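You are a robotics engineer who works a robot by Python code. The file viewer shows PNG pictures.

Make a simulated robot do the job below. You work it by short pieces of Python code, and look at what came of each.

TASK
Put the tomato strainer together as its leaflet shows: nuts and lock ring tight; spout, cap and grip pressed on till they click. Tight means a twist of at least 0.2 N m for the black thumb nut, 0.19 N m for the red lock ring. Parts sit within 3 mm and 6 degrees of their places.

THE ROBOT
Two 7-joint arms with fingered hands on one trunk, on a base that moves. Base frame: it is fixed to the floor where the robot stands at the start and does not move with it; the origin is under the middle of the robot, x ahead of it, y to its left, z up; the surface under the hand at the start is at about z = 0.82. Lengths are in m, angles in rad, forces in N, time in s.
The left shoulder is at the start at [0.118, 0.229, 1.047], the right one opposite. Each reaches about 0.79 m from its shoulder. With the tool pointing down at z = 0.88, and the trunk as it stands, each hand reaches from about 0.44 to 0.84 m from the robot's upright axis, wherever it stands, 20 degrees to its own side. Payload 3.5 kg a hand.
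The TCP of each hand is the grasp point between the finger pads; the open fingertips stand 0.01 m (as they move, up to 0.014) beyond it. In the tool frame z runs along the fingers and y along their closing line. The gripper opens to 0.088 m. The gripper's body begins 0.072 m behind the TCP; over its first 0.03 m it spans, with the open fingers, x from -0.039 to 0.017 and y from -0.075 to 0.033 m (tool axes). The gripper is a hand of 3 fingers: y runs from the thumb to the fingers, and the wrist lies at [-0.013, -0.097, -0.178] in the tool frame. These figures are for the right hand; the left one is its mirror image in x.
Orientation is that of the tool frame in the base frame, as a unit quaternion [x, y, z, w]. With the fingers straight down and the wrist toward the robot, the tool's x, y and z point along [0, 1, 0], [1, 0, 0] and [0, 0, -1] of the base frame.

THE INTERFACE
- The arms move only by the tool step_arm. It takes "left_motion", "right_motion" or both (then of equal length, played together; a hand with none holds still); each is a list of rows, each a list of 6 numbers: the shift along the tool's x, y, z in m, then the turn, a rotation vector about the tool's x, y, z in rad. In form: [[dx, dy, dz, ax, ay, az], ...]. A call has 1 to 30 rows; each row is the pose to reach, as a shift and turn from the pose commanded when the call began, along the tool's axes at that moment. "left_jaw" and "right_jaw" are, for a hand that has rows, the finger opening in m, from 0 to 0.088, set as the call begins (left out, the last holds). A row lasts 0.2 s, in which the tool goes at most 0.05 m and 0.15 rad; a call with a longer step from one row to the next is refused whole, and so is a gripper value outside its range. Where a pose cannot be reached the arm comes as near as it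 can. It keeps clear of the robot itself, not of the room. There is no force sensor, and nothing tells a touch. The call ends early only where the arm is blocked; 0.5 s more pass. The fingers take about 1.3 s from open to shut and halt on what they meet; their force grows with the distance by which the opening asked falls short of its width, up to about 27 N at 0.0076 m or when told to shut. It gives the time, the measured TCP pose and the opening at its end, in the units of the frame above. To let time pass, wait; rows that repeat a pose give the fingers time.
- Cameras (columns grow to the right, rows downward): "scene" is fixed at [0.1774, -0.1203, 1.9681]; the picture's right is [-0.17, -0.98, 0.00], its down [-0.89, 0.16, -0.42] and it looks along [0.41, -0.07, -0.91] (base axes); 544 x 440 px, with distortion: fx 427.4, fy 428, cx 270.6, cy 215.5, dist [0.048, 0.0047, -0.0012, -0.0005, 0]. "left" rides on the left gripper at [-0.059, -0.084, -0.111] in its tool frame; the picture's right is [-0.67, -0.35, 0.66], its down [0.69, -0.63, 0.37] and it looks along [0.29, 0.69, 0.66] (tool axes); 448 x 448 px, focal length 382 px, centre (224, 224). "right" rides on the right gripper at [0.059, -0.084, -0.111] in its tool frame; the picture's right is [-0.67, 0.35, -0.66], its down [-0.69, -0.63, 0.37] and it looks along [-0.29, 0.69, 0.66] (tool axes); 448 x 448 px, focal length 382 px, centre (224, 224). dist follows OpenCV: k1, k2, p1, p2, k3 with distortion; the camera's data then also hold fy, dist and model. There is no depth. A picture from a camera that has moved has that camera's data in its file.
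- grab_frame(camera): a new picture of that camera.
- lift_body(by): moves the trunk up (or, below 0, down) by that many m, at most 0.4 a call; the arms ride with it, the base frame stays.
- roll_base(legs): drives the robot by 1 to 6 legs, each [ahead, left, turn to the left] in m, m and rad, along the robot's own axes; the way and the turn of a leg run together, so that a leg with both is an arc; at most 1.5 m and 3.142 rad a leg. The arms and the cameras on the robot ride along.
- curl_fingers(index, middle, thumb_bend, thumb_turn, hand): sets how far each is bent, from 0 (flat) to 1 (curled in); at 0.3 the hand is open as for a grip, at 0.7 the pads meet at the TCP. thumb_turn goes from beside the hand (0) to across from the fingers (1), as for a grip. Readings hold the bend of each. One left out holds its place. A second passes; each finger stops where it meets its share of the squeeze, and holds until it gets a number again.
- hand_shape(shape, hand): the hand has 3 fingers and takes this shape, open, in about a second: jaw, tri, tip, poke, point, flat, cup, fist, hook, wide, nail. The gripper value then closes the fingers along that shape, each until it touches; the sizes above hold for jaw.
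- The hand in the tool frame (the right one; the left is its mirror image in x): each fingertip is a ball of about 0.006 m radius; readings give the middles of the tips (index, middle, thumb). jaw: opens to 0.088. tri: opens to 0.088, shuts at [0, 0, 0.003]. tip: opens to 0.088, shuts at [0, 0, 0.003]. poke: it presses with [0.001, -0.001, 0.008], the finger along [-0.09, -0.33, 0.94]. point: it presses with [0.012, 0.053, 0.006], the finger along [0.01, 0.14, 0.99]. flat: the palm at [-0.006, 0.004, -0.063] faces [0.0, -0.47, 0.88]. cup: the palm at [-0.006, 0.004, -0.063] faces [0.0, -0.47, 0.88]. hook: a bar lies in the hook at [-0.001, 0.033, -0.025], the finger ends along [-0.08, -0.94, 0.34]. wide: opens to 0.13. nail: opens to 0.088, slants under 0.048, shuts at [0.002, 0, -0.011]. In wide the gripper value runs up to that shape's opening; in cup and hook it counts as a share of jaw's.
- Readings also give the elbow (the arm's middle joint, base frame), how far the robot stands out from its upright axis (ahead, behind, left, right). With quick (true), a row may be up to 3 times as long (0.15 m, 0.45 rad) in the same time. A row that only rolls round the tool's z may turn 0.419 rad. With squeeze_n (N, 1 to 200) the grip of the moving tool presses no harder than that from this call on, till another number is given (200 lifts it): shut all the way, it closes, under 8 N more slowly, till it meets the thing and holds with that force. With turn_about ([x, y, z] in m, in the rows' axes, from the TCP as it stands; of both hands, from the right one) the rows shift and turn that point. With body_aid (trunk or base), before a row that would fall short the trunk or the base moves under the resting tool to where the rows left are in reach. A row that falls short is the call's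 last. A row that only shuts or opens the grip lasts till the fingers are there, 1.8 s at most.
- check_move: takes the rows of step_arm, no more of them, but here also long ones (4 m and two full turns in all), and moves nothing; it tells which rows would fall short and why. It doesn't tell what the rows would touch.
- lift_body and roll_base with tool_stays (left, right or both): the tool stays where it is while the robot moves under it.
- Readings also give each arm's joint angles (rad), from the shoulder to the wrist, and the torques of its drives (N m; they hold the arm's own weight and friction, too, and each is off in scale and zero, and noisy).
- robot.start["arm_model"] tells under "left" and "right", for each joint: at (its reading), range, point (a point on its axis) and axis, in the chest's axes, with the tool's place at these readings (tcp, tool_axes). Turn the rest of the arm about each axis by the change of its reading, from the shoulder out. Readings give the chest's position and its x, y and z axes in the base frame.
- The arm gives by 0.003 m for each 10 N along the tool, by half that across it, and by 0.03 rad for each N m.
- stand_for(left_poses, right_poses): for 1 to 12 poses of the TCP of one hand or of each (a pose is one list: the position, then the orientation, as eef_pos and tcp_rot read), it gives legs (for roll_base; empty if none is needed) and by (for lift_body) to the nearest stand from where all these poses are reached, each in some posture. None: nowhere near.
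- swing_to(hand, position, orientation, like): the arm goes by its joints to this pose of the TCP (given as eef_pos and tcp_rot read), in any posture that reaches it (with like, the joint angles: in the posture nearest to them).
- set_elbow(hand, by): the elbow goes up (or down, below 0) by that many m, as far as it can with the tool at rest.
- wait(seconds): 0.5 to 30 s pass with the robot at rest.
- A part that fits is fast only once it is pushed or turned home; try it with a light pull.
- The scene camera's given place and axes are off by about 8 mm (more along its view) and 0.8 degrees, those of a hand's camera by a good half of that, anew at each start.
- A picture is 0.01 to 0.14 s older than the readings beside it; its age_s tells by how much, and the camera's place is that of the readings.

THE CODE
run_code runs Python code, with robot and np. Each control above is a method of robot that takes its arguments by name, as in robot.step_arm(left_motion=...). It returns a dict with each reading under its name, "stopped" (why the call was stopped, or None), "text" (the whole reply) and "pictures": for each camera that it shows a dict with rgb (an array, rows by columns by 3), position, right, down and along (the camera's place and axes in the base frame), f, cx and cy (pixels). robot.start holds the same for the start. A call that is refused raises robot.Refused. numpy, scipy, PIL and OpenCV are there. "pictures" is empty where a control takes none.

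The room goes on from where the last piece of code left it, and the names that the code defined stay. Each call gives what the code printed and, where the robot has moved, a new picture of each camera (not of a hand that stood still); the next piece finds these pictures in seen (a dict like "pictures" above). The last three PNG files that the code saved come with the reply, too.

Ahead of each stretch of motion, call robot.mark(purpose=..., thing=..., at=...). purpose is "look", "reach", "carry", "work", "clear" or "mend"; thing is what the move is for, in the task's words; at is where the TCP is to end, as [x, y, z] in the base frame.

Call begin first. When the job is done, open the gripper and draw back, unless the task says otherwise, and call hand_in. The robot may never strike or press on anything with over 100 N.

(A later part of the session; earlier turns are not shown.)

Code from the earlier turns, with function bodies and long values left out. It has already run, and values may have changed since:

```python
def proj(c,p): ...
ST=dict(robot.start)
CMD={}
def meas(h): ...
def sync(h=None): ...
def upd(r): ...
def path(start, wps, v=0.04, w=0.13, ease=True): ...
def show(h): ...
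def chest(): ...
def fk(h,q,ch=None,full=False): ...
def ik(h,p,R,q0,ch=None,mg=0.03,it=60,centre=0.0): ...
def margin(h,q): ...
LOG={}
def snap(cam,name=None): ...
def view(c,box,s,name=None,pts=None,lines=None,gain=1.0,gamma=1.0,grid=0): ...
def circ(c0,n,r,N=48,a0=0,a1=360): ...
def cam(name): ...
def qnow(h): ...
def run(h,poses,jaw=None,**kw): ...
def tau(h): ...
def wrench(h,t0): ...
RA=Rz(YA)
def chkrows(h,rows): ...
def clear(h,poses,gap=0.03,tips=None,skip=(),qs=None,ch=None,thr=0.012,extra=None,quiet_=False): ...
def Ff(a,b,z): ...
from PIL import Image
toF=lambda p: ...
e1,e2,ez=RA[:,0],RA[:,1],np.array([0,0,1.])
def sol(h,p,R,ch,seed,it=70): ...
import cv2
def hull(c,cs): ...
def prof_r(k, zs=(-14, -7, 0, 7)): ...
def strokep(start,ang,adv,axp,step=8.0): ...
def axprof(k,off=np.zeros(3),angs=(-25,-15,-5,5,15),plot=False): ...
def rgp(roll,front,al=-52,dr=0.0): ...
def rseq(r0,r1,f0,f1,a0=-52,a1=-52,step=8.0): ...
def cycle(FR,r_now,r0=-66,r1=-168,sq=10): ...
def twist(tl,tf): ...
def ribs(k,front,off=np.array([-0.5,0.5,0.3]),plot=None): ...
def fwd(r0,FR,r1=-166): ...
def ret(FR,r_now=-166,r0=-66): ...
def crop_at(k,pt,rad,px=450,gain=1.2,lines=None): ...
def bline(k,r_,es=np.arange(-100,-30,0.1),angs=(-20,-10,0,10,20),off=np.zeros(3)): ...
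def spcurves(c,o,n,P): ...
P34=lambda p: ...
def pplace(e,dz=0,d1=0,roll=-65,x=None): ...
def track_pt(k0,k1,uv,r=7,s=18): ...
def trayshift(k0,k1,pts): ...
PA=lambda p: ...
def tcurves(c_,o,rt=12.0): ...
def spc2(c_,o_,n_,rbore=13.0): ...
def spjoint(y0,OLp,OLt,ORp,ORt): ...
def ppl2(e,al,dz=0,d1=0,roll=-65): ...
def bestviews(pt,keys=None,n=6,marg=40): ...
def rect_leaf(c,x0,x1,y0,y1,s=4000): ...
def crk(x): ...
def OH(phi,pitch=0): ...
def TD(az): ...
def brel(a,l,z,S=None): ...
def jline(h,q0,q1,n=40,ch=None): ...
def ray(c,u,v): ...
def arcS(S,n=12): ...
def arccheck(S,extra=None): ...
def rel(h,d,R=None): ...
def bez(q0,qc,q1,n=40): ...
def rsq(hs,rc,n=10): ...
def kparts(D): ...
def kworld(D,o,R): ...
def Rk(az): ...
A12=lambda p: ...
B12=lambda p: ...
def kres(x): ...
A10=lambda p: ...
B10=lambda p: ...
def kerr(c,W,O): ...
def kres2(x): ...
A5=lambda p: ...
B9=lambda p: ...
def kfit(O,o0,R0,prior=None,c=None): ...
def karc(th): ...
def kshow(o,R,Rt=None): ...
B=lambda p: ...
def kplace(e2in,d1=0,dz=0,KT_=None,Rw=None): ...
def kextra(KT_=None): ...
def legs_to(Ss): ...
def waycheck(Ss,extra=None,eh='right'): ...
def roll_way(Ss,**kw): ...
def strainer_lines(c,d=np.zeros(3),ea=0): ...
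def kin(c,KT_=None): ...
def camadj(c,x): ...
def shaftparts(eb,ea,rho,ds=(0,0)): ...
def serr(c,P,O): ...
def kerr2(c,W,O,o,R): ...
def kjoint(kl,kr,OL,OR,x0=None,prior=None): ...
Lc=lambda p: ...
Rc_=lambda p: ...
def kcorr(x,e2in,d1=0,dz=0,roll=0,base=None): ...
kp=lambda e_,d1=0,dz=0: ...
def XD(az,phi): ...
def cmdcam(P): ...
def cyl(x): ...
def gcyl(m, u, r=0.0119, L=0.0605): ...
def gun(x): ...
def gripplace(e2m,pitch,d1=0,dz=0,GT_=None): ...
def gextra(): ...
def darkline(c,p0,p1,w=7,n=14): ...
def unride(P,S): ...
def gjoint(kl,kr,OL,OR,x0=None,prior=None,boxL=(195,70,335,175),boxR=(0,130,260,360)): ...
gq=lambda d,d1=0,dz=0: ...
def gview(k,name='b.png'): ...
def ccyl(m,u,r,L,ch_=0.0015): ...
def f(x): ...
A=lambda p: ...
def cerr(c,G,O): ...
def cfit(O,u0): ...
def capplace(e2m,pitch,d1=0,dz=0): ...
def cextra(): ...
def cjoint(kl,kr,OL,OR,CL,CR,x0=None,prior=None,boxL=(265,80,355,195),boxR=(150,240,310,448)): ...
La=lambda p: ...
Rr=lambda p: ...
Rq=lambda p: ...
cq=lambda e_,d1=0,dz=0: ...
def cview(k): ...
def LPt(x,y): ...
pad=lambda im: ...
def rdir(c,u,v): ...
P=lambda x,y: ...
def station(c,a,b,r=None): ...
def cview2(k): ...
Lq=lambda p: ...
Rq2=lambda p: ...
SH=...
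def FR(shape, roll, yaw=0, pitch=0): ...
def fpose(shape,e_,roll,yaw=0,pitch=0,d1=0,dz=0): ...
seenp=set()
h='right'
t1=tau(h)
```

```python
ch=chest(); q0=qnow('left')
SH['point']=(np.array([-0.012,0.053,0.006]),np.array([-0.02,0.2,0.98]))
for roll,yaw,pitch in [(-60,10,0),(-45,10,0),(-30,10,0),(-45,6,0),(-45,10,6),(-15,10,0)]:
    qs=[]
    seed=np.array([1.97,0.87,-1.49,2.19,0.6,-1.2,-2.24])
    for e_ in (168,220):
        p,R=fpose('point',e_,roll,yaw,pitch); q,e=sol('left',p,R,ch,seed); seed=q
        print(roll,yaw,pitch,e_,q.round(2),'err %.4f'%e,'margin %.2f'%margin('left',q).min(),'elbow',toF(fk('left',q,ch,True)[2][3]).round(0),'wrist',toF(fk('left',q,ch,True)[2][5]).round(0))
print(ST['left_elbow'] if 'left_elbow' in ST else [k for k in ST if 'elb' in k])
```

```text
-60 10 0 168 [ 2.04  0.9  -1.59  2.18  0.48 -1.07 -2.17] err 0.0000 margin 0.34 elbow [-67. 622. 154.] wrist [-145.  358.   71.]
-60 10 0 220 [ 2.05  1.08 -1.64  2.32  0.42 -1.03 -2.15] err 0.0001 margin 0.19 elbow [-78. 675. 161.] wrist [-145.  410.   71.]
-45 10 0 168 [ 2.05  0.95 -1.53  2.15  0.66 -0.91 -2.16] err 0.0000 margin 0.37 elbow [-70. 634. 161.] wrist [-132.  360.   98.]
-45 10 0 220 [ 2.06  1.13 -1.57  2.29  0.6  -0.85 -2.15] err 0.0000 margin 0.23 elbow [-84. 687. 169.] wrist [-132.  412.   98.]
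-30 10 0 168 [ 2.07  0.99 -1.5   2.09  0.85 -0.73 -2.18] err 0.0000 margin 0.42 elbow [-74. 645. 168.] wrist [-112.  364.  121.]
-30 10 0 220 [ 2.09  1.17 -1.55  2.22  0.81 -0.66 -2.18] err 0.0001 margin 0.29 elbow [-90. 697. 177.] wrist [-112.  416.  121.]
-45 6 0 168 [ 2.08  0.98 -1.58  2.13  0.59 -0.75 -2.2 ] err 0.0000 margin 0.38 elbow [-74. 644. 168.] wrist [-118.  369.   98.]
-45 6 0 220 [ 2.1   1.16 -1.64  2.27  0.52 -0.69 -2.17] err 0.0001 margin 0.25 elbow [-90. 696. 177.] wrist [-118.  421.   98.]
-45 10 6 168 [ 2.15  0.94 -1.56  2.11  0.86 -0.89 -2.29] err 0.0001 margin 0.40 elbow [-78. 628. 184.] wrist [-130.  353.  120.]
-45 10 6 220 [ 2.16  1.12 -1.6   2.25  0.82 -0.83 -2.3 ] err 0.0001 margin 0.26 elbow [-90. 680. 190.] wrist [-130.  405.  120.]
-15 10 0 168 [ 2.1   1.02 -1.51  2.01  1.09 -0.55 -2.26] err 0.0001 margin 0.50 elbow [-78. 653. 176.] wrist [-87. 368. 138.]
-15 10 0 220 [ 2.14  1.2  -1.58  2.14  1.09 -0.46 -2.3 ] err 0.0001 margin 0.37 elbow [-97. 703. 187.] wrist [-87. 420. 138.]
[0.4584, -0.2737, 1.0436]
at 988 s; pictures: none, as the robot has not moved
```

```python
FP=lambda e_,d1=0,dz=0:fpose('point',e_,-45,10,0,d1,dz)
qP,e=sol('left',*FP(218),ch,np.array([2.06,1.13,-1.57,2.29,0.6,-0.85,-2.15]))
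def qpath(q0,q1,qc=None,n=60):
    s=np.linspace(0,1,n+1)[1:,None]
    if qc is None: qc=(q0+q1)/2
    return (1-s)**2*q0+2*s*(1-s)*qc+s**2*q1
for dq in ([0]*7,[0.1,0.3,0,0.35,0,0,0],[0.15,0.4,0,0.5,0,0,0]):
    Q=qpath(q0,qP,(q0+qP)/2+np.array(dq)); ps=[fk('left',q,ch) for q in Q]
    print(dq); clear('left',ps,gap=0.061,qs=Q,ch=ch,thr=0.04)
    print([toF(p[0]).round(0).tolist() for p in ps[5::9]], 'margin %.2f'%min(margin('left',q).min() for q in Q))
    print('wrist',[toF(fk('left',q,ch,True)[2][5]).round(0).tolist() for q in Q[5::9]])
```

```text
[0, 0, 0, 0, 0, 0, 0]
clear: [(-18.0, 'spout', 47, 'middletip'), (-6.2, 'stip', 44, 'middle'), (-2.5, 'screen', 42, 'middle'), (-1.5, 'auger', 44, 'middle'), (22.1, 'lring', 16, 'indextip'), (26.4, 'inlet', 10, 'indextip'), (28.0, 'barrel', 19, 'indextip'), (29.6, 'collar', 14, 'indextip')]
[[-64.0, 61.0, 76.0], [-31.0, 87.0, 91.0], [-7.0, 113.0, 103.0], [4.0, 138.0, 108.0], [2.0, 163.0, 102.0], [-15.0, 192.0, 85.0], [-46.0, 227.0, 60.0]] margin 0.23
wrist [[-244.0, 140.0, 136.0], [-212.0, 176.0, 135.0], [-183.0, 217.0, 130.0], [-160.0, 261.0, 124.0], [-142.0, 309.0, 116.0], [-133.0, 360.0, 107.0], [-132.0, 410.0, 98.0]]
[0.1, 0.3, 0, 0.35, 0, 0, 0]
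clear: [(4.0, 'spout', 52, 'middletip'), (29.9, 'stip', 42, 'middle'), (34.6, 'auger', 42, 'middle'), (36.0, 'inlet', 4, 'indextip'), (37.2, 'screen', 40, 'middle')]
[[-61.0, 71.0, 95.0], [-31.0, 111.0, 126.0], [-14.0, 147.0, 142.0], [-10.0, 175.0, 142.0], [-15.0, 196.0, 127.0], [-29.0, 212.0, 98.0], [-46.0, 227.0, 60.0]] margin 0.23
wrist [[-242.0, 154.0, 148.0], [-211.0, 207.0, 155.0], [-187.0, 259.0, 153.0], [-169.0, 306.0, 145.0], [-155.0, 347.0, 132.0], [-143.0, 382.0, 116.0], [-132.0, 410.0, 98.0]]
[0.15, 0.4, 0, 0.5, 0, 0, 0]
clear: [(11.3, 'spout', 54, 'middletip'), (39.1, 'stip', 53, 'middletip'), (39.4, 'inlet', 2, 'indextip')]
[[-63.0, 73.0, 102.0], [-37.0, 119.0, 140.0], [-25.0, 158.0, 156.0], [-24.0, 187.0, 154.0], [-29.0, 206.0, 135.0], [-38.0, 218.0, 103.0], [-46.0, 227.0, 60.0]] margin 0.23
wrist [[-243.0, 159.0, 152.0], [-216.0, 219.0, 162.0], [-195.0, 275.0, 160.0], [-179.0, 322.0, 151.0], [-165.0, 361.0, 137.0], [-150.0, 390.0, 120.0], [-132.0, 410.0, 98.0]]
at 988 s; pictures: none, as the robot has not moved
```

```python
def cub(q0,c1,c2,q1,n=80):
    s=np.linspace(0,1,n+1)[1:,None]; return (1-s)**3*q0+3*s*(1-s)**2*c1+3*s*s*(1-s)*c2+s**3*q1
qB,_=sol('left',*FP(240),ch,qP)
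dirb=(qB-qP)/22
best=None
for a in (40,70,100):
  for b in (0.2,0.4,0.6):
    c2=qP+dirb*a+np.array([0,0,0,0,0,-0.1,0.8]); c1=q0+(qP-q0)*0.3+np.array([0,0.3,0,1,0,0,0])*b*0.5
    Q=cub(q0,c1,c2,qP); ps=[fk('left',q,ch) for q in Q]
    o=clear('left',ps,gap=0.061,qs=Q,ch=ch,quiet_=True); o2=clear('left',ps[:68],gap=0.061,qs=Q[:68],ch=ch,quiet_=True)
    print(a,b,o[0],o2[0],'margin %.2f'%min(margin('left',q).min() for q in Q),[toF(p[0]).round(0).tolist() for p in ps[9::10]])
```

```text
40 0.2 (np.float64(-12.7), 'spout', 49, 'middletip') (np.float64(-12.7), 'spout', 49, 'middletip') margin 0.22 [[-61.0, 68.0, 81.0], [-29.0, 99.0, 95.0], [-3.0, 136.0, 104.0], [9.0, 173.0, 103.0], [5.0, 204.0, 94.0], [-10.0, 227.0, 81.0], [-30.0, 236.0, 68.0], [-46.0, 227.0, 60.0]]
40 0.4 (np.float64(-9.0), 'spout', 46, 'indextip') (np.float64(-9.0), 'spout', 46, 'indextip') margin 0.22 [[-67.0, 68.0, 83.0], [-38.0, 101.0, 96.0], [-14.0, 138.0, 103.0], [-1.0, 175.0, 101.0], [-3.0, 206.0, 92.0], [-15.0, 228.0, 79.0], [-31.0, 236.0, 68.0], [-46.0, 227.0, 60.0]]
40 0.6 (np.float64(-7.0), 'spout', 49, 'indextip') (np.float64(-7.0), 'spout', 49, 'indextip') margin 0.22 [[-72.0, 69.0, 84.0], [-47.0, 103.0, 97.0], [-25.0, 140.0, 102.0], [-12.0, 177.0, 99.0], [-11.0, 207.0, 90.0], [-19.0, 229.0, 78.0], [-33.0, 237.0, 68.0], [-46.0, 227.0, 60.0]]
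70 0.2 (np.float64(-10.7), 'spout', 46, 'middle') (np.float64(-10.7), 'spout', 46, 'middle') margin 0.21 [[-60.0, 68.0, 82.0], [-26.0, 103.0, 97.0], [2.0, 144.0, 106.0], [14.0, 184.0, 105.0], [9.0, 218.0, 95.0], [-9.0, 240.0, 81.0], [-30.0, 245.0, 68.0], [-46.0, 227.0, 60.0]]
70 0.4 (np.float64(-7.5), 'spout', 47, 'middletip') (np.float64(-7.5), 'spout', 47, 'middletip') margin 0.20 [[-65.0, 69.0, 83.0], [-35.0, 104.0, 98.0], [-9.0, 145.0, 105.0], [3.0, 186.0, 103.0], [1.0, 219.0, 93.0], [-13.0, 241.0, 79.0], [-31.0, 245.0, 68.0], [-46.0, 227.0, 60.0]]
70 0.6 (np.float64(-4.6), 'spout', 45, 'indextip') (np.float64(-4.6), 'spout', 45, 'indextip') margin 0.20 [[-71.0, 70.0, 85.0], [-44.0, 106.0, 98.0], [-20.0, 148.0, 104.0], [-7.0, 188.0, 100.0], [-8.0, 221.0, 91.0], [-18.0, 241.0, 78.0], [-32.0, 245.0, 68.0], [-46.0, 227.0, 60.0]]
100 0.2 (np.float64(-7.9), 'spout', 44, 'middle') (np.float64(-7.9), 'spout', 44, 'middle') margin 0.19 [[-59.0, 69.0, 82.0], [-22.0, 106.0, 99.0], [6.0, 151.0, 108.0], [18.0, 196.0, 106.0], [11.0, 232.0, 95.0], [-8.0, 253.0, 81.0], [-30.0, 253.0, 68.0], [-46.0, 227.0, 60.0]]
100 0.4 (np.float64(-4.6), 'spout', 45, 'middletip') (np.float64(-4.6), 'spout', 45, 'middletip') margin 0.18 [[-64.0, 70.0, 84.0], [-31.0, 108.0, 99.0], [-4.0, 153.0, 107.0], [8.0, 197.0, 104.0], [3.0, 233.0, 93.0], [-13.0, 253.0, 79.0], [-31.0, 253.0, 68.0], [-46.0, 227.0, 60.0]]
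100 0.6 (np.float64(-0.8), 'spout', 42, 'indextip') (np.float64(-0.8), 'spout', 42, 'indextip') margin 0.18 [[-70.0, 71.0, 85.0], [-40.0, 110.0, 100.0], [-15.0, 155.0, 105.0], [-3.0, 199.0, 101.0], [-5.0, 234.0, 91.0], [-18.0, 254.0, 78.0], [-33.0, 254.0, 67.0], [-46.0, 227.0, 60.0]]
at 988 s; pictures: none, as the robot has not moved
```

```python
def arch(h,q0,q1,b1,b2,n=80,ch=None):
    s=np.linspace(0,1,n+1)[1:]; ps=[];Q=[]
    for t in s:
        q=q0+(q1-q0)*t; p,R=fk(h,q,ch); p=p+RA@(3*t*(1-t)**2*np.array(b1)+3*t*t*(1-t)*np.array(b2))*1e-3
        q,e=ik(h,p,R,q,ch,it=15); ps.append((p,R)); Q.append(q)
    return ps,np.array(Q)
for b1,b2 in (([-30,0,20],[-20,70,50]),([-30,10,20],[-30,90,60]),([-20,10,20],[-10,80,70])):
    ps,Q=arch('left',q0,qP,b1,b2,ch=ch)
    o=clear('left',ps,gap=0.061,qs=Q,ch=ch,quiet_=True); o2=clear('left',ps[:68],gap=0.061,qs=Q[:68],ch=ch,quiet_=True)
    print(o[:2],o2[:2],'margin %.2f'%min(margin('left',q).min() for q in Q),[toF(p[0]).round(0).tolist() for p in ps[9::10]])
```

```text
[(np.float64(6.9), 'spout', 70, 'middletip'), (np.float64(30.7), 'stip', 56, 'middle')] [(np.float64(8.2), 'spout', 60, 'middle'), (np.float64(30.7), 'stip', 56, 'middle')] margin 0.23 [[-68.0, 68.0, 86.0], [-47.0, 97.0, 106.0], [-29.0, 127.0, 123.0], [-17.0, 156.0, 133.0], [-12.0, 181.0, 134.0], [-15.0, 201.0, 122.0], [-27.0, 217.0, 97.0], [-46.0, 227.0, 60.0]]
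[(np.float64(13.2), 'spout', 71, 'middletip'), (np.float64(39.9), 'inlet', 4, 'middletip')] [(np.float64(16.6), 'spout', 67, 'middletip'), (np.float64(39.9), 'inlet', 4, 'middletip')] margin 0.23 [[-68.0, 72.0, 86.0], [-48.0, 104.0, 108.0], [-32.0, 137.0, 126.0], [-21.0, 167.0, 137.0], [-16.0, 192.0, 138.0], [-19.0, 211.0, 126.0], [-30.0, 223.0, 100.0], [-46.0, 227.0, 60.0]]
[(np.float64(10.9), 'spout', 72, 'middletip'), (np.float64(37.4), 'inlet', 9, 'indextip')] [(np.float64(14.3), 'spout', 60, 'middle'), (np.float64(37.4), 'inlet', 9, 'indextip')] margin 0.23 [[-64.0, 71.0, 87.0], [-41.0, 103.0, 109.0], [-22.0, 134.0, 128.0], [-9.0, 163.0, 141.0], [-5.0, 188.0, 142.0], [-9.0, 207.0, 130.0], [-23.0, 220.0, 103.0], [-46.0, 227.0, 60.0]]
at 988 s; pictures: none, as the robot has not moved
```

```python
robot.mark(purpose='mend',thing='auger',at=FP(218)[0].round(4).tolist())
r=upd(robot.hand_shape(shape='point',hand='left')); print(ST['left_fingertips'],ST['left_bend'],ST['left_finger_gap'])
c=snap('left','346l'); tp=np.array(ST['left_fingertips'])
p,R=meas('left'); view(c,(0,0,448,448),2,'a.png',gain=1.4,pts=proj(cam('346l'),tp@R.T+p))
```

```text
[[-0.0123, 0.0552, -0.0017], [0.0093, -0.0062, -0.0458], [-0.0163, 0.0282, -0.0232]] [0.27, 0.98, 0.99, 0.6] 0.0002
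at 990 s; pictures: scene, left, a.png
```

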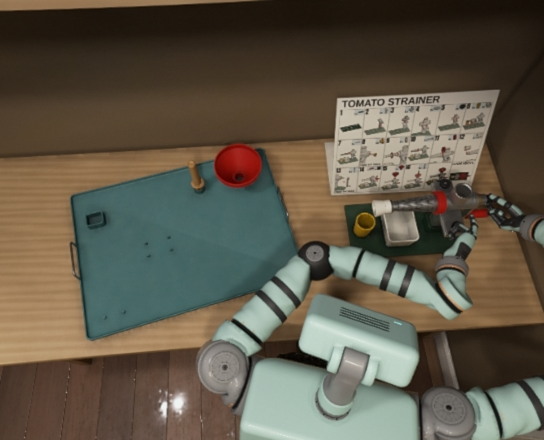

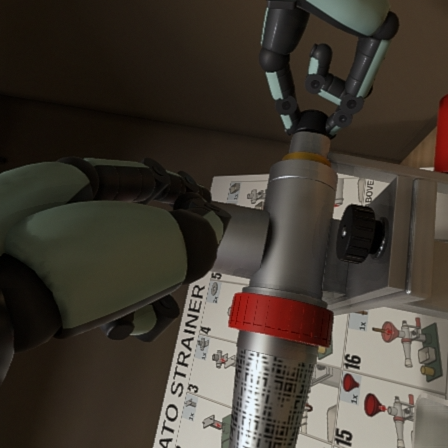

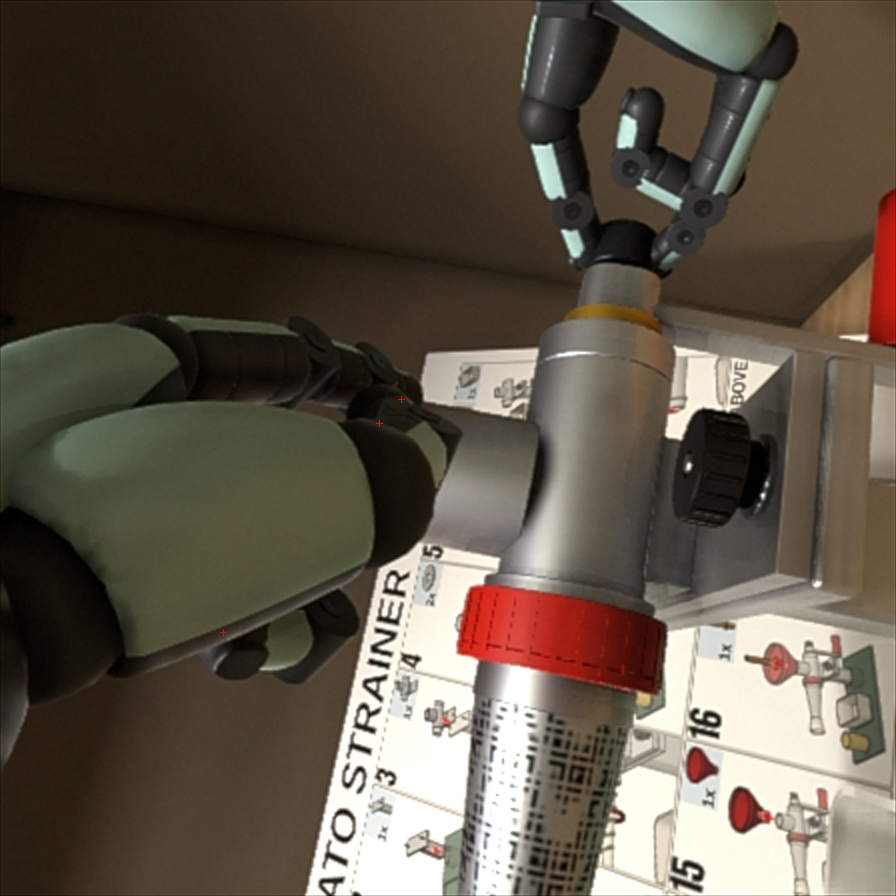

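```python
r=upd(robot.curl_fingers(thumb_bend=0.35,thumb_turn=1.0,hand='left')); print(ST['left_fingertips'],ST['left_bend'],ST['left_finger_gap'])
c=snap('left','347l'); tp=np.array(ST['left_fingertips'])
p,R=meas('left'); view(c,(0,0,448,448),2,'a.png',gain=1.4,pts=proj(cam('347l'),tp@R.T+p))
SH['point']=(tp[0]+0.006*np.array([-0.02,0.2,0.98]),np.array([-0.02,0.2,0.98]))
qP,e=sol('left',*FP(216),ch,qP)
for b1,b2 in (([-30,10,20],[-30,90,60]),([-30,10,20],[-30,110,70])):
    ps,Q=arch('left',q0,qP,b1,b2,ch=ch)
    o=clear('left',ps,tips=tp,qs=Q,ch=ch,quiet_=True); o2=clear('left',ps[:68],tips=tp,qs=Q[:68],ch=ch,quiet_=True)
    print(o[:2],o2[:2],'margin %.2f'%min(margin('left',q).min() for q in Q),[toF(p[0]).round(0).tolist() for p in ps[9::10]])
print(clear('left',[FP(e_) for e_ in (216,200,168)],tips=tp,skip=('auger','stip','screen','spout'),quiet_=True)[:3])
```

```text
[[-0.0123, 0.0522, -0.0001], [0.0095, -0.0063, -0.0491], [0.0, -0.043, 0.0028]] [0.3, 1.0, 0.34, 0.98] 0.081
[(np.float64(14.8), 'spout', 65, 'indextip'), (np.float64(34.7), 'inlet', 10, 'indextip')] [(np.float64(14.8), 'spout', 65, 'indextip'), (np.float64(34.7), 'inlet', 10, 'indextip')] margin 0.23 [[-69.0, 71.0, 86.0], [-49.0, 103.0, 108.0], [-33.0, 136.0, 126.0], [-22.0, 166.0, 137.0], [-18.0, 190.0, 138.0], [-20.0, 209.0, 126.0], [-30.0, 221.0, 100.0], [-47.0, 225.0, 60.0]]
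[(np.float64(17.7), 'spout', 79, 'indextip'), (np.float64(35.1), 'inlet', 10, 'indextip')] [(np.float64(22.2), 'spout', 67, 'indextip'), (np.float64(35.1), 'inlet', 10, 'indextip')] margin 0.23 [[-69.0, 72.0, 87.0], [-49.0, 106.0, 109.0], [-33.0, 141.0, 129.0], [-22.0, 173.0, 141.0], [-18.0, 199.0, 143.0], [-20.0, 218.0, 130.0], [-30.0, 227.0, 103.0], [-47.0, 225.0, 60.0]]
[(np.float64(79.7), 'cup', 2, 'middle'), (np.float64(104.6), 'tub', 2, 'indextip'), (np.float64(106.7), 'barrel', 2, 'indextip')]
at 991 s; pictures: scene, left, a.png
```

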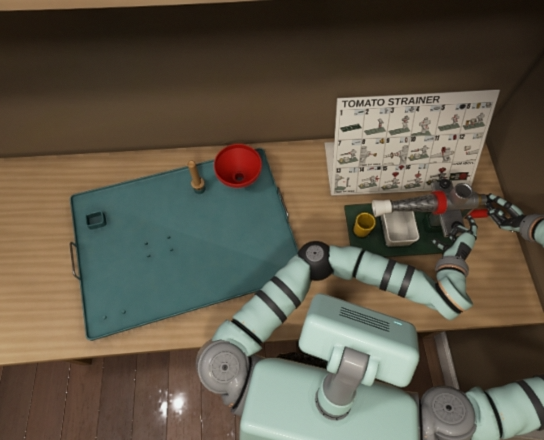

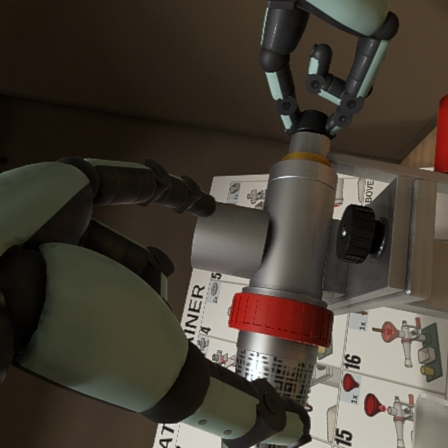

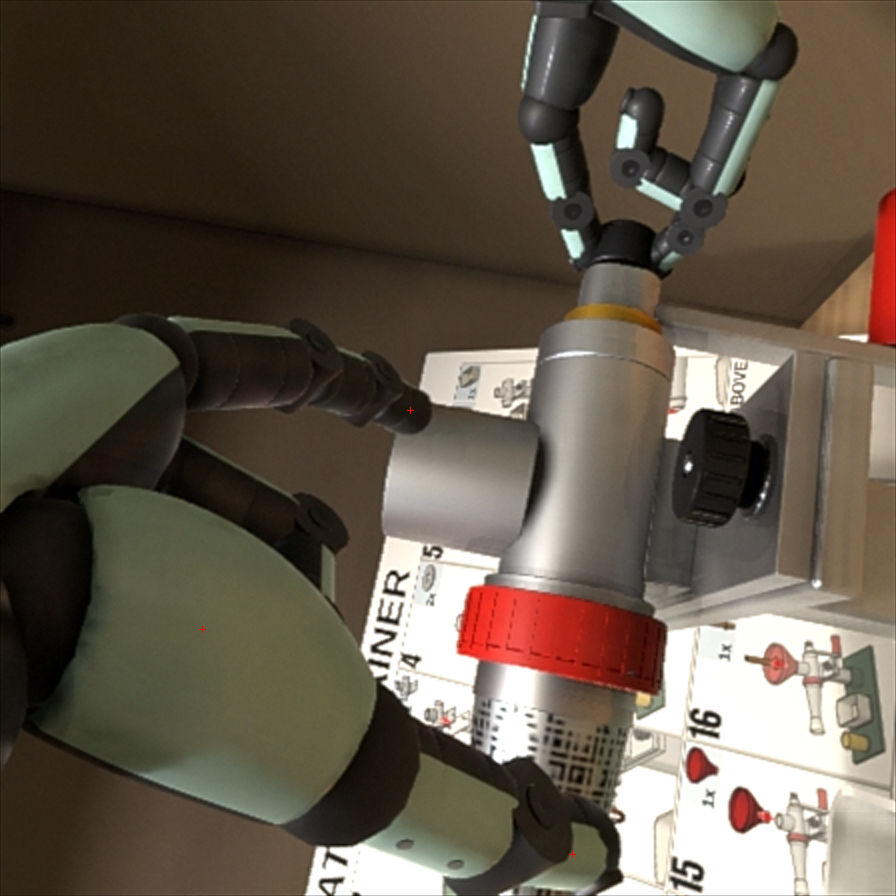

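```python
sync('left'); q0=qnow('left')
ps,Q=arch('left',q0,qP,[-30,10,20],[-30,110,70],ch=ch); ps[-1]=FP(216)
rows=path(CMD['left'],ps[1::2],v=0.03,w=0.135); print(len(rows))
ok=chkrows('left',rows)
if ok:
    r=run('left',rows[:18]); print(r['text'].split('\n')[0]); show('left'); print('elbow',toF(ST['left_elbow']).round(0)); show('right')
    j=np.argmin([np.linalg.norm(p[0]-CMD['left'][0]) for p in ps]); print('plan q',Q[j].round(2))
```

```text
28
left 28 rows: every row is in reach
t: 995.5
left t 995.5 pos [ 0.5751 -0.4652  1.0961] err [-2.0211  0.0137 -2.5878] rot err [-0.0646  0.0005  0.048 ] gap 0.0833 
   q [2.365, 0.885, -1.635, 2.157, 0.792, -1.26, -0.609] tau [11.39, 3.01, 5.18, -2.79, -0.56, -0.37, -0.05]
elbow [-101.  605.  235.]
right t 995.5 pos [ 0.5586 -0.7558  0.9883] err [ 0.5916 -0.204  -1.5054] rot err [ 0.0727 -0.0179  0.0239] gap 0.012 
   q [1.524, 1.599, -1.061, 1.538, -1.251, 1.065, -0.843] tau [7.87, 7.92, 5.29, -0.34, 0.16, -0.41, -0.07]
plan q [ 2.13  0.89 -1.37  2.15  0.84 -1.35 -0.83]
at 995 s; pictures: scene, left
```

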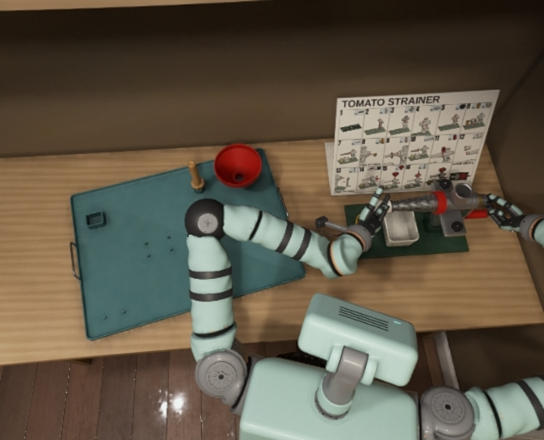

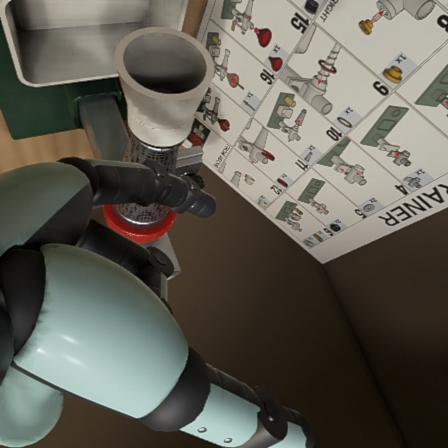

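```python
snap('left','348l')
r=run('left',rows[18:]); print(r['text'].split('\n')[0]); show('left'); print('elbow',toF(ST['left_elbow']).round(0))
c=snap('left','349l'); snap('right','349r'); tp=np.array(ST['left_fingertips']); print(tp)
def spview(k,box,s,o=np.zeros(3),name=None):
    c=cam(k); p,R=LOG[k]['tool']; C=lambda e_,r_:proj(c,circ(Ff(o[0],e_+o[1],33+o[2]),e2,r_*1e-3))
    return view(c,box,s,name,gain=1.3,gamma=0.8,grid=20,pts=proj(c,LOG[k]['tips']@R.T+p),lines=[C(198,22.35),C(198,18.5),(C(171.5,9),1),(C(171.5,17),2)])
a=spview('349l',(150,110,330,290),5); b=spview('348l',(80,0,260,180),5); Image.fromarray(np.hstack([a,b])).save('a.png')
```

```text
t: 997.9
left t 997.9 pos [ 0.5499 -0.4415  1.0143] err [-0.2849 -1.334  -3.1474] rot err [ 0.2226  0.2145 -0.0937] gap 0.0833 
   q [2.489, 1.025, -2.058, 2.271, 0.29, -0.761, -1.641] tau [11.39, 2.05, 4.23, -2.31, -0.34, -0.38, -0.06]
elbow [-118.  655.  249.]
[[-0.0123  0.0522 -0.0001]
 [ 0.0095 -0.0063 -0.0491]
 [ 0.0005 -0.0456  0.0028]]
at 998 s; pictures: scene, left, a.png
```

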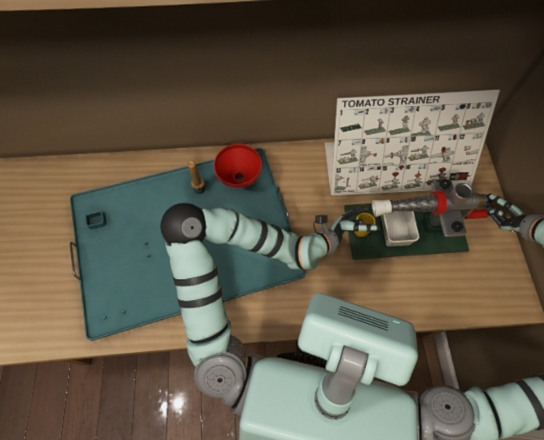

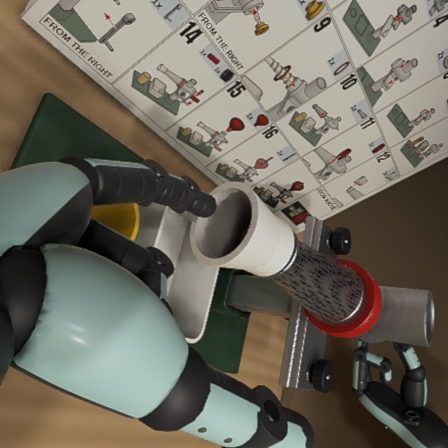

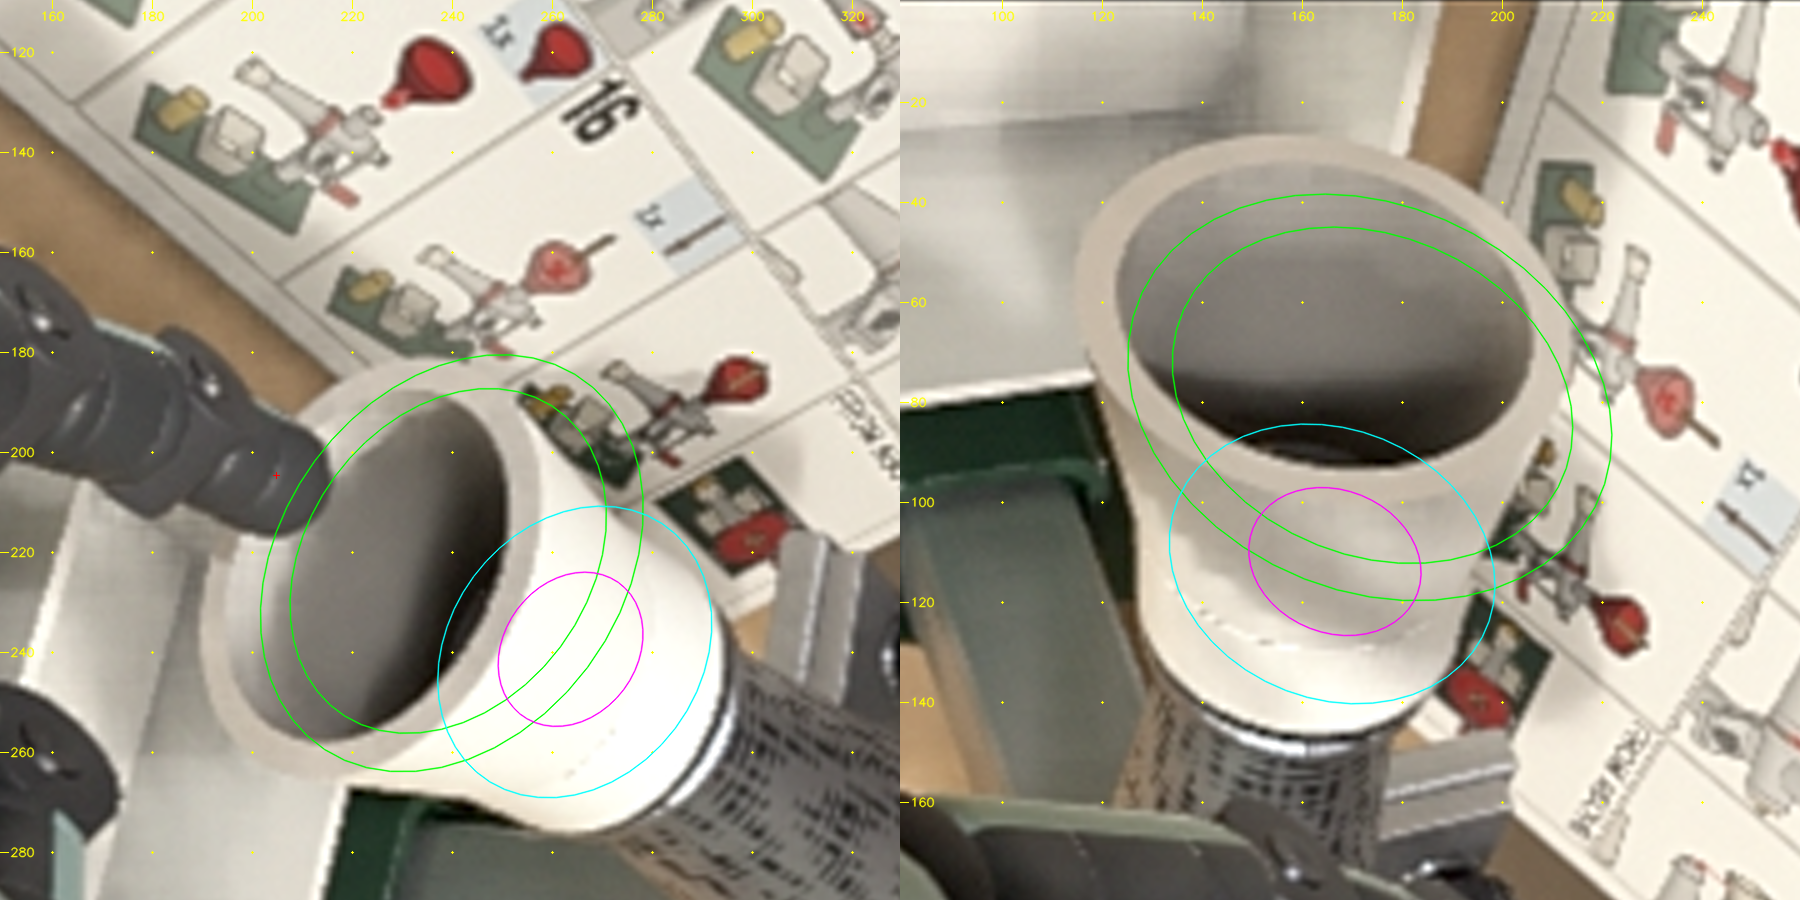

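```python
def allm(c,o=np.zeros(3)):
    C=lambda e_,r_:circ(Ff(o[0],e_+o[1],33+o[2]),e2,r_*1e-3)
    return [proj(c,C(198,22.35)),(proj(c,C(157.5,17)),2),(proj(c,C(155,16)),2),(hull(c,[C(58,22.8),C(155.5,12.1)]),1),(proj(c,C(50,30)),3),(proj(c,C(30,30)),3),(proj(c,circ(Ff(0,0,90),ez,0.0217)),4),(proj(c,circ(Ff(-62,0,17.5),ez,0.0135)),4),(proj(c,circ(Ff(62,0,17.5),ez,0.0135)),4)]
a=view(cam('349l'),(180,160,448,420),3.4,gain=1.2,grid=20,lines=allm(cam('349l'))); b=view(cam('348l'),(60,10,260,270),3.4,gain=1.2,grid=20,lines=allm(cam('348l')))
Image.fromarray(np.hstack([a,b])).save('a.png')
ims=[]
for k in ['292l','294l','296l','297l']:
    c=cam(k); u,v=np.ravel(proj(c,Ff(0,175,33))); im=view(c,(u-100,v-100,u+100,v+100),4,gain=1.0,lines=allm(c)); cv2.putText(im,k,(5,20),0,0.7,(255,255,0),2); ims.append(im[:792,:792])
Image.fromarray(np.vstack([np.hstack(ims[:2]),np.hstack(ims[2:])])).save('b.png')
c=cam(snap('scene','349s')); u,v=np.ravel(proj(c,Ff(0,120,33))); view(c,(u-60,v-35,u+70,v+35),10,'s.png',gain=1.2)
```

```text
at 998 s; pictures: a.png, b.png, s.png
```

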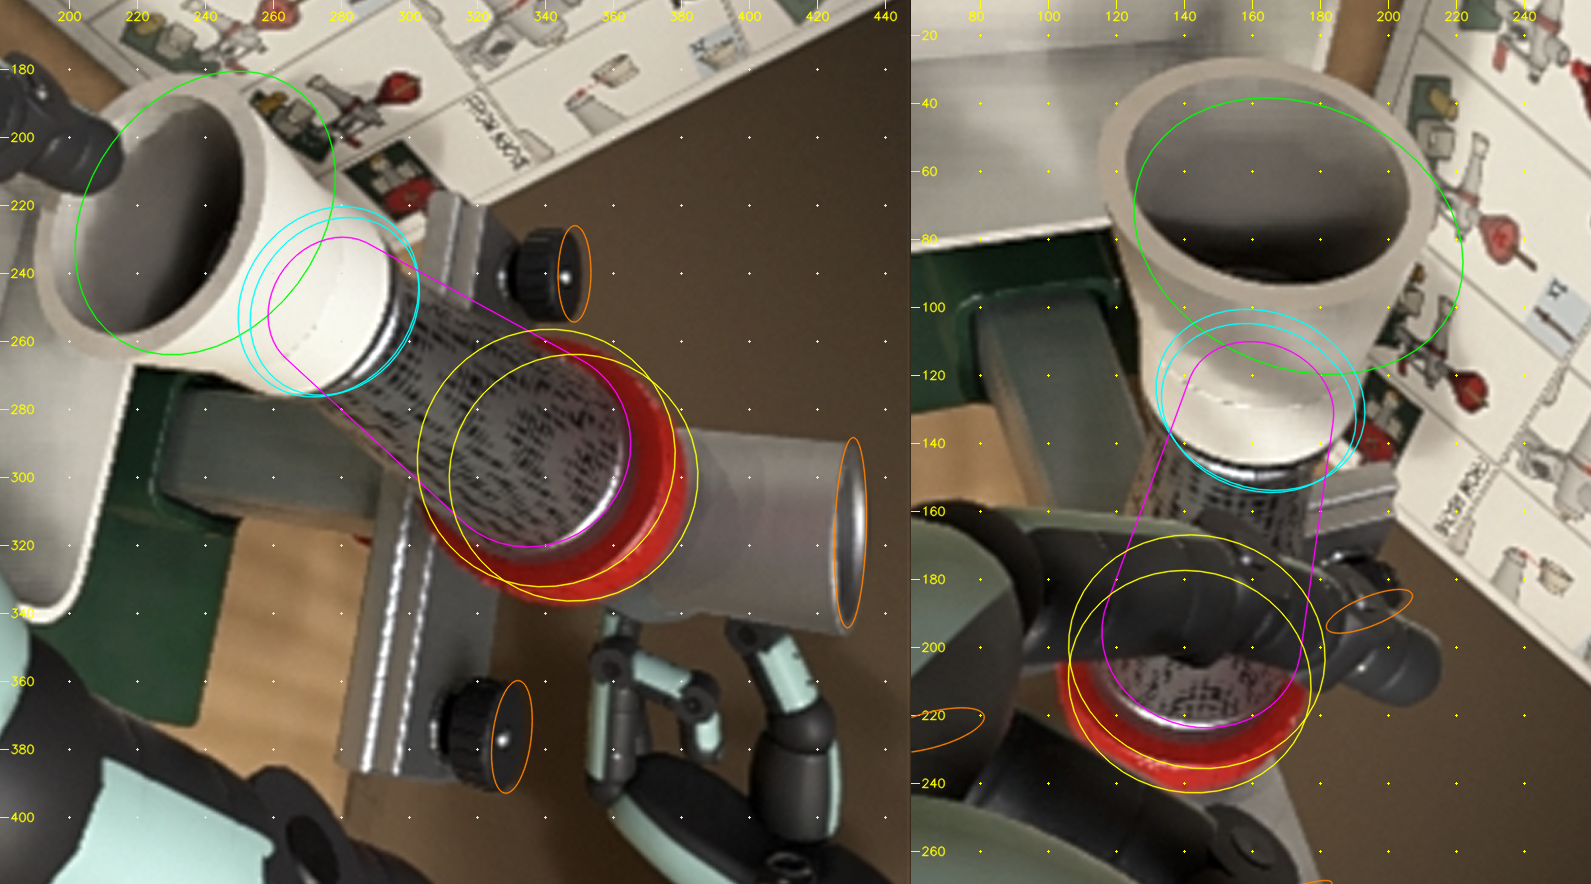

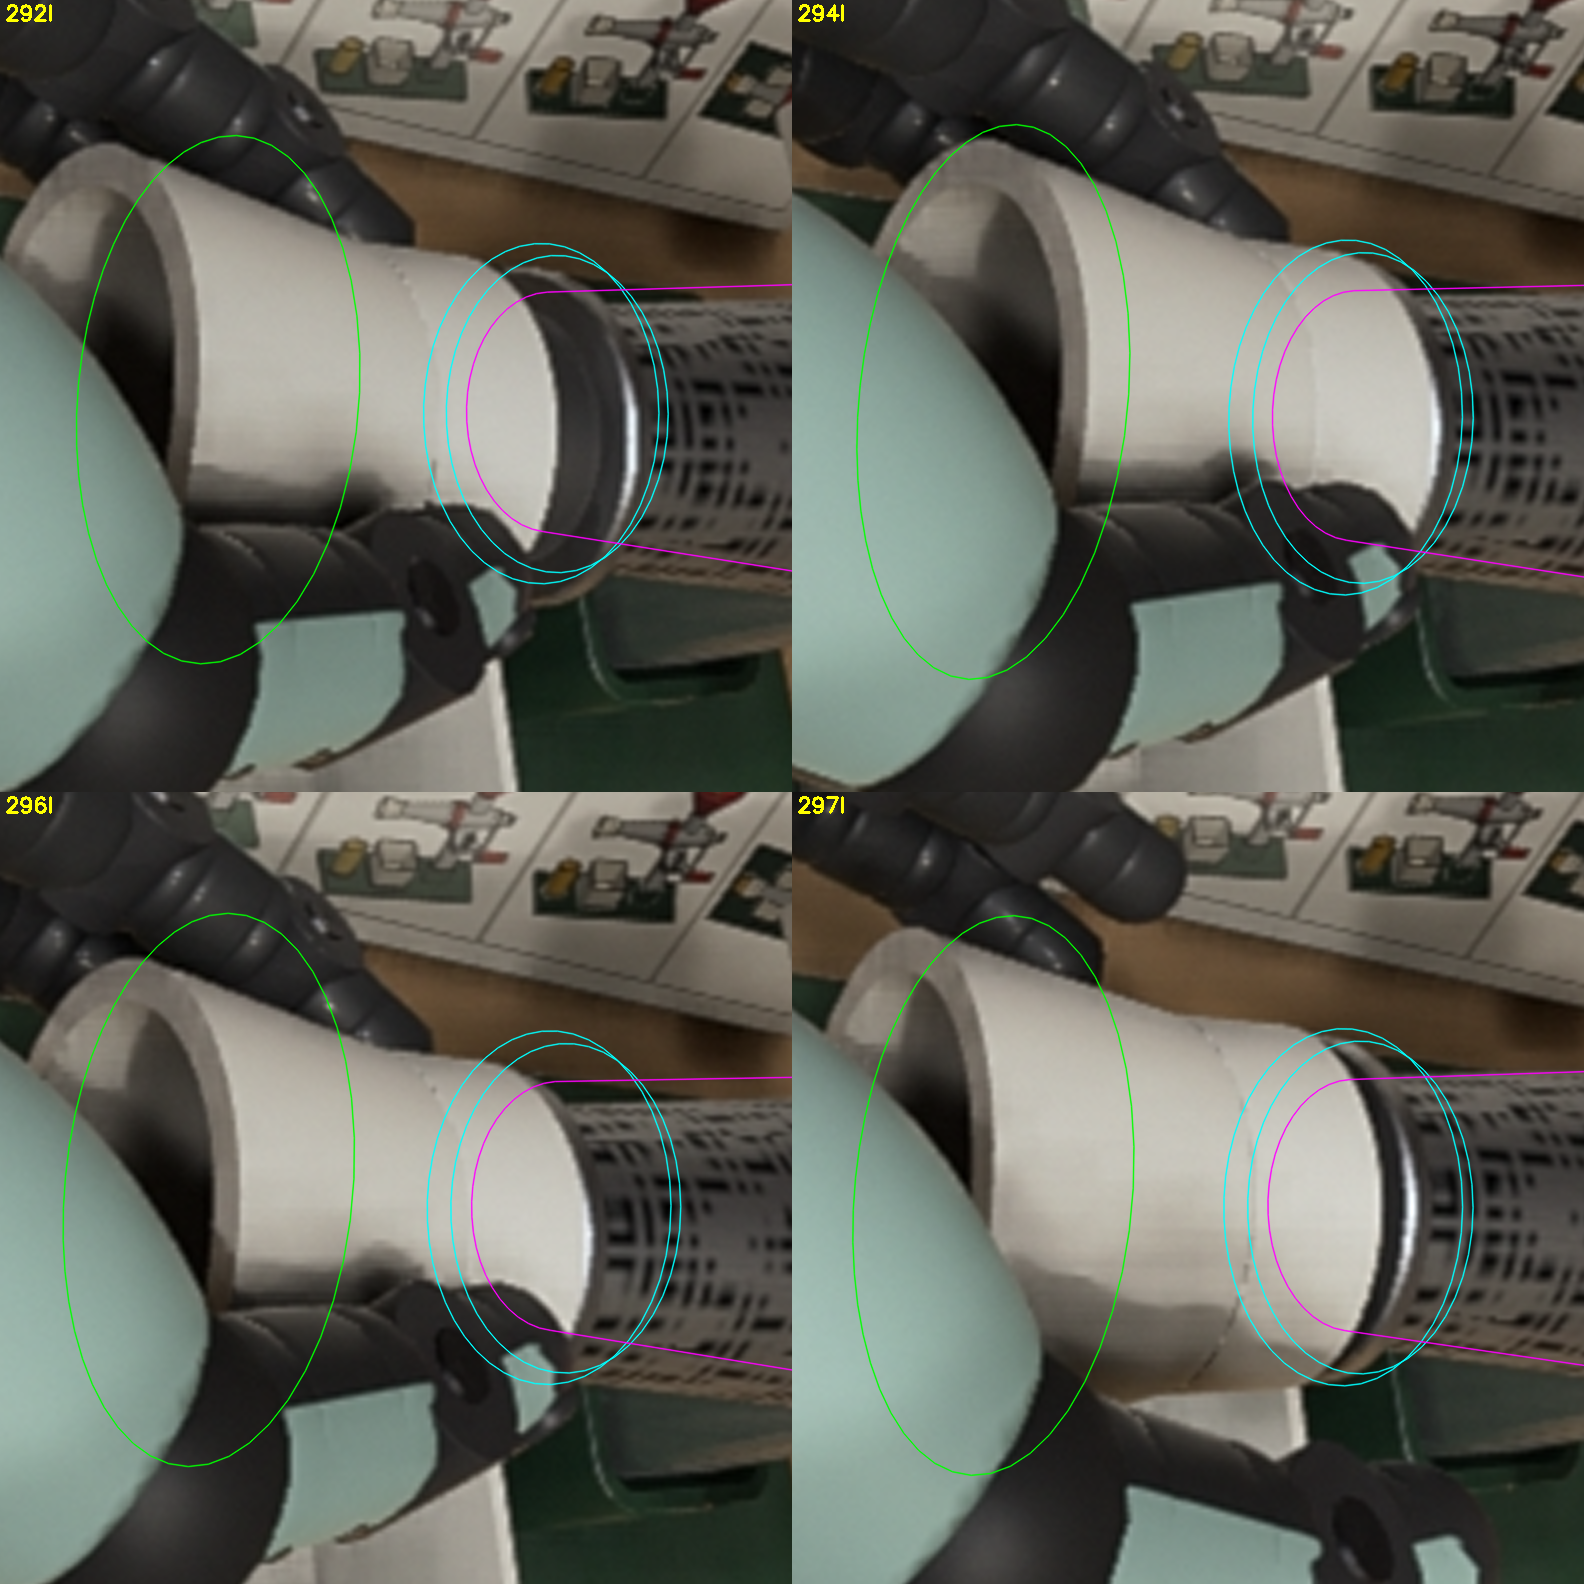

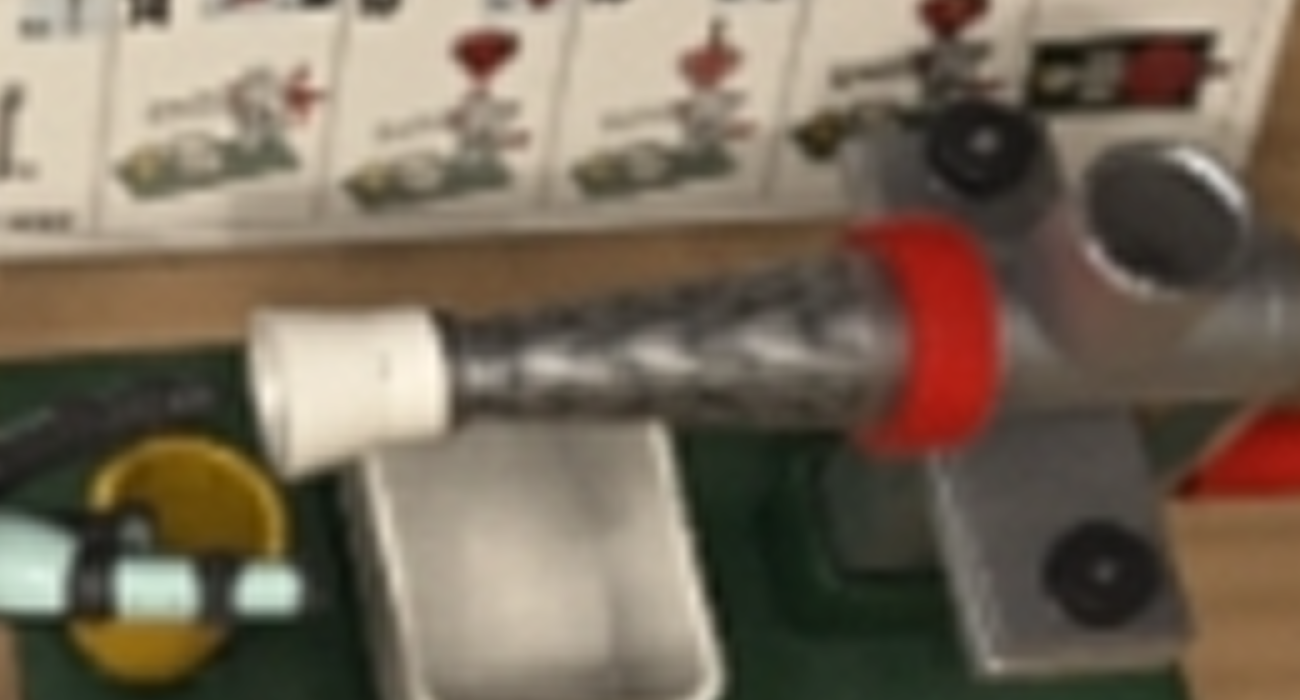

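```python
a=view(LOG['349l'],(180,170,320,310),6,gain=0.95,gamma=1.3,grid=10); b=view(LOG['348l'],(100,20,240,160),6,gain=0.95,gamma=1.3,grid=10)
Image.fromarray(np.hstack([a,b])).save('a.png')
ims=[]
for k in ['292l','293l','294l','295l','296l','297l']:
    c=cam(k); u,v=np.ravel(proj(c,Ff(0,162,33))); im=view(c,(u-50,v-58,u+45,v+58),5.5,gain=1.1); cv2.putText(im,k,(5,20),0,0.7,(255,255,0),2); ims.append(im[:632,:517]); print(k,toF(LOG[k]['tool'][0]).round(1),(LOG[k]['tips']*1e3).round(1).tolist())
Image.fromarray(np.vstack([np.hstack(ims[:3]),np.hstack(ims[3:])])).save('b.png')
```

```text
292l [  0.7 181.6  35.2] [[-4.3, 14.7, 2.8], [8.6, 15.6, 2.4], [2.1, -18.4, 2.2]]
293l [  1.6 176.1  33.1] [[-5.4, 13.9, 3.5], [8.6, 15.6, 2.4], [0.5, -19.3, 2.1]]
294l [  1.9 172.1  34.9] [[-5.4, 13.9, 3.5], [9.2, 15.4, 3.1], [0.5, -19.3, 2.1]]
295l [  2.2 169.5  36.2] [[-7.4, 13.0, 3.4], [9.2, 15.4, 3.1], [-0.6, -18.6, 1.9]]
296l [  0.6 176.   30.7] [[-5.2, 14.2, 2.8], [10.1, 16.0, 3.7], [-2.6, -18.9, 1.8]]
297l [  2.8 173.3  33.3] [[-5.3, 36.5, 2.8], [9.0, 36.9, 2.7], [0.1, -38.0, 1.9]]
at 998 s; pictures: a.png, b.png
```

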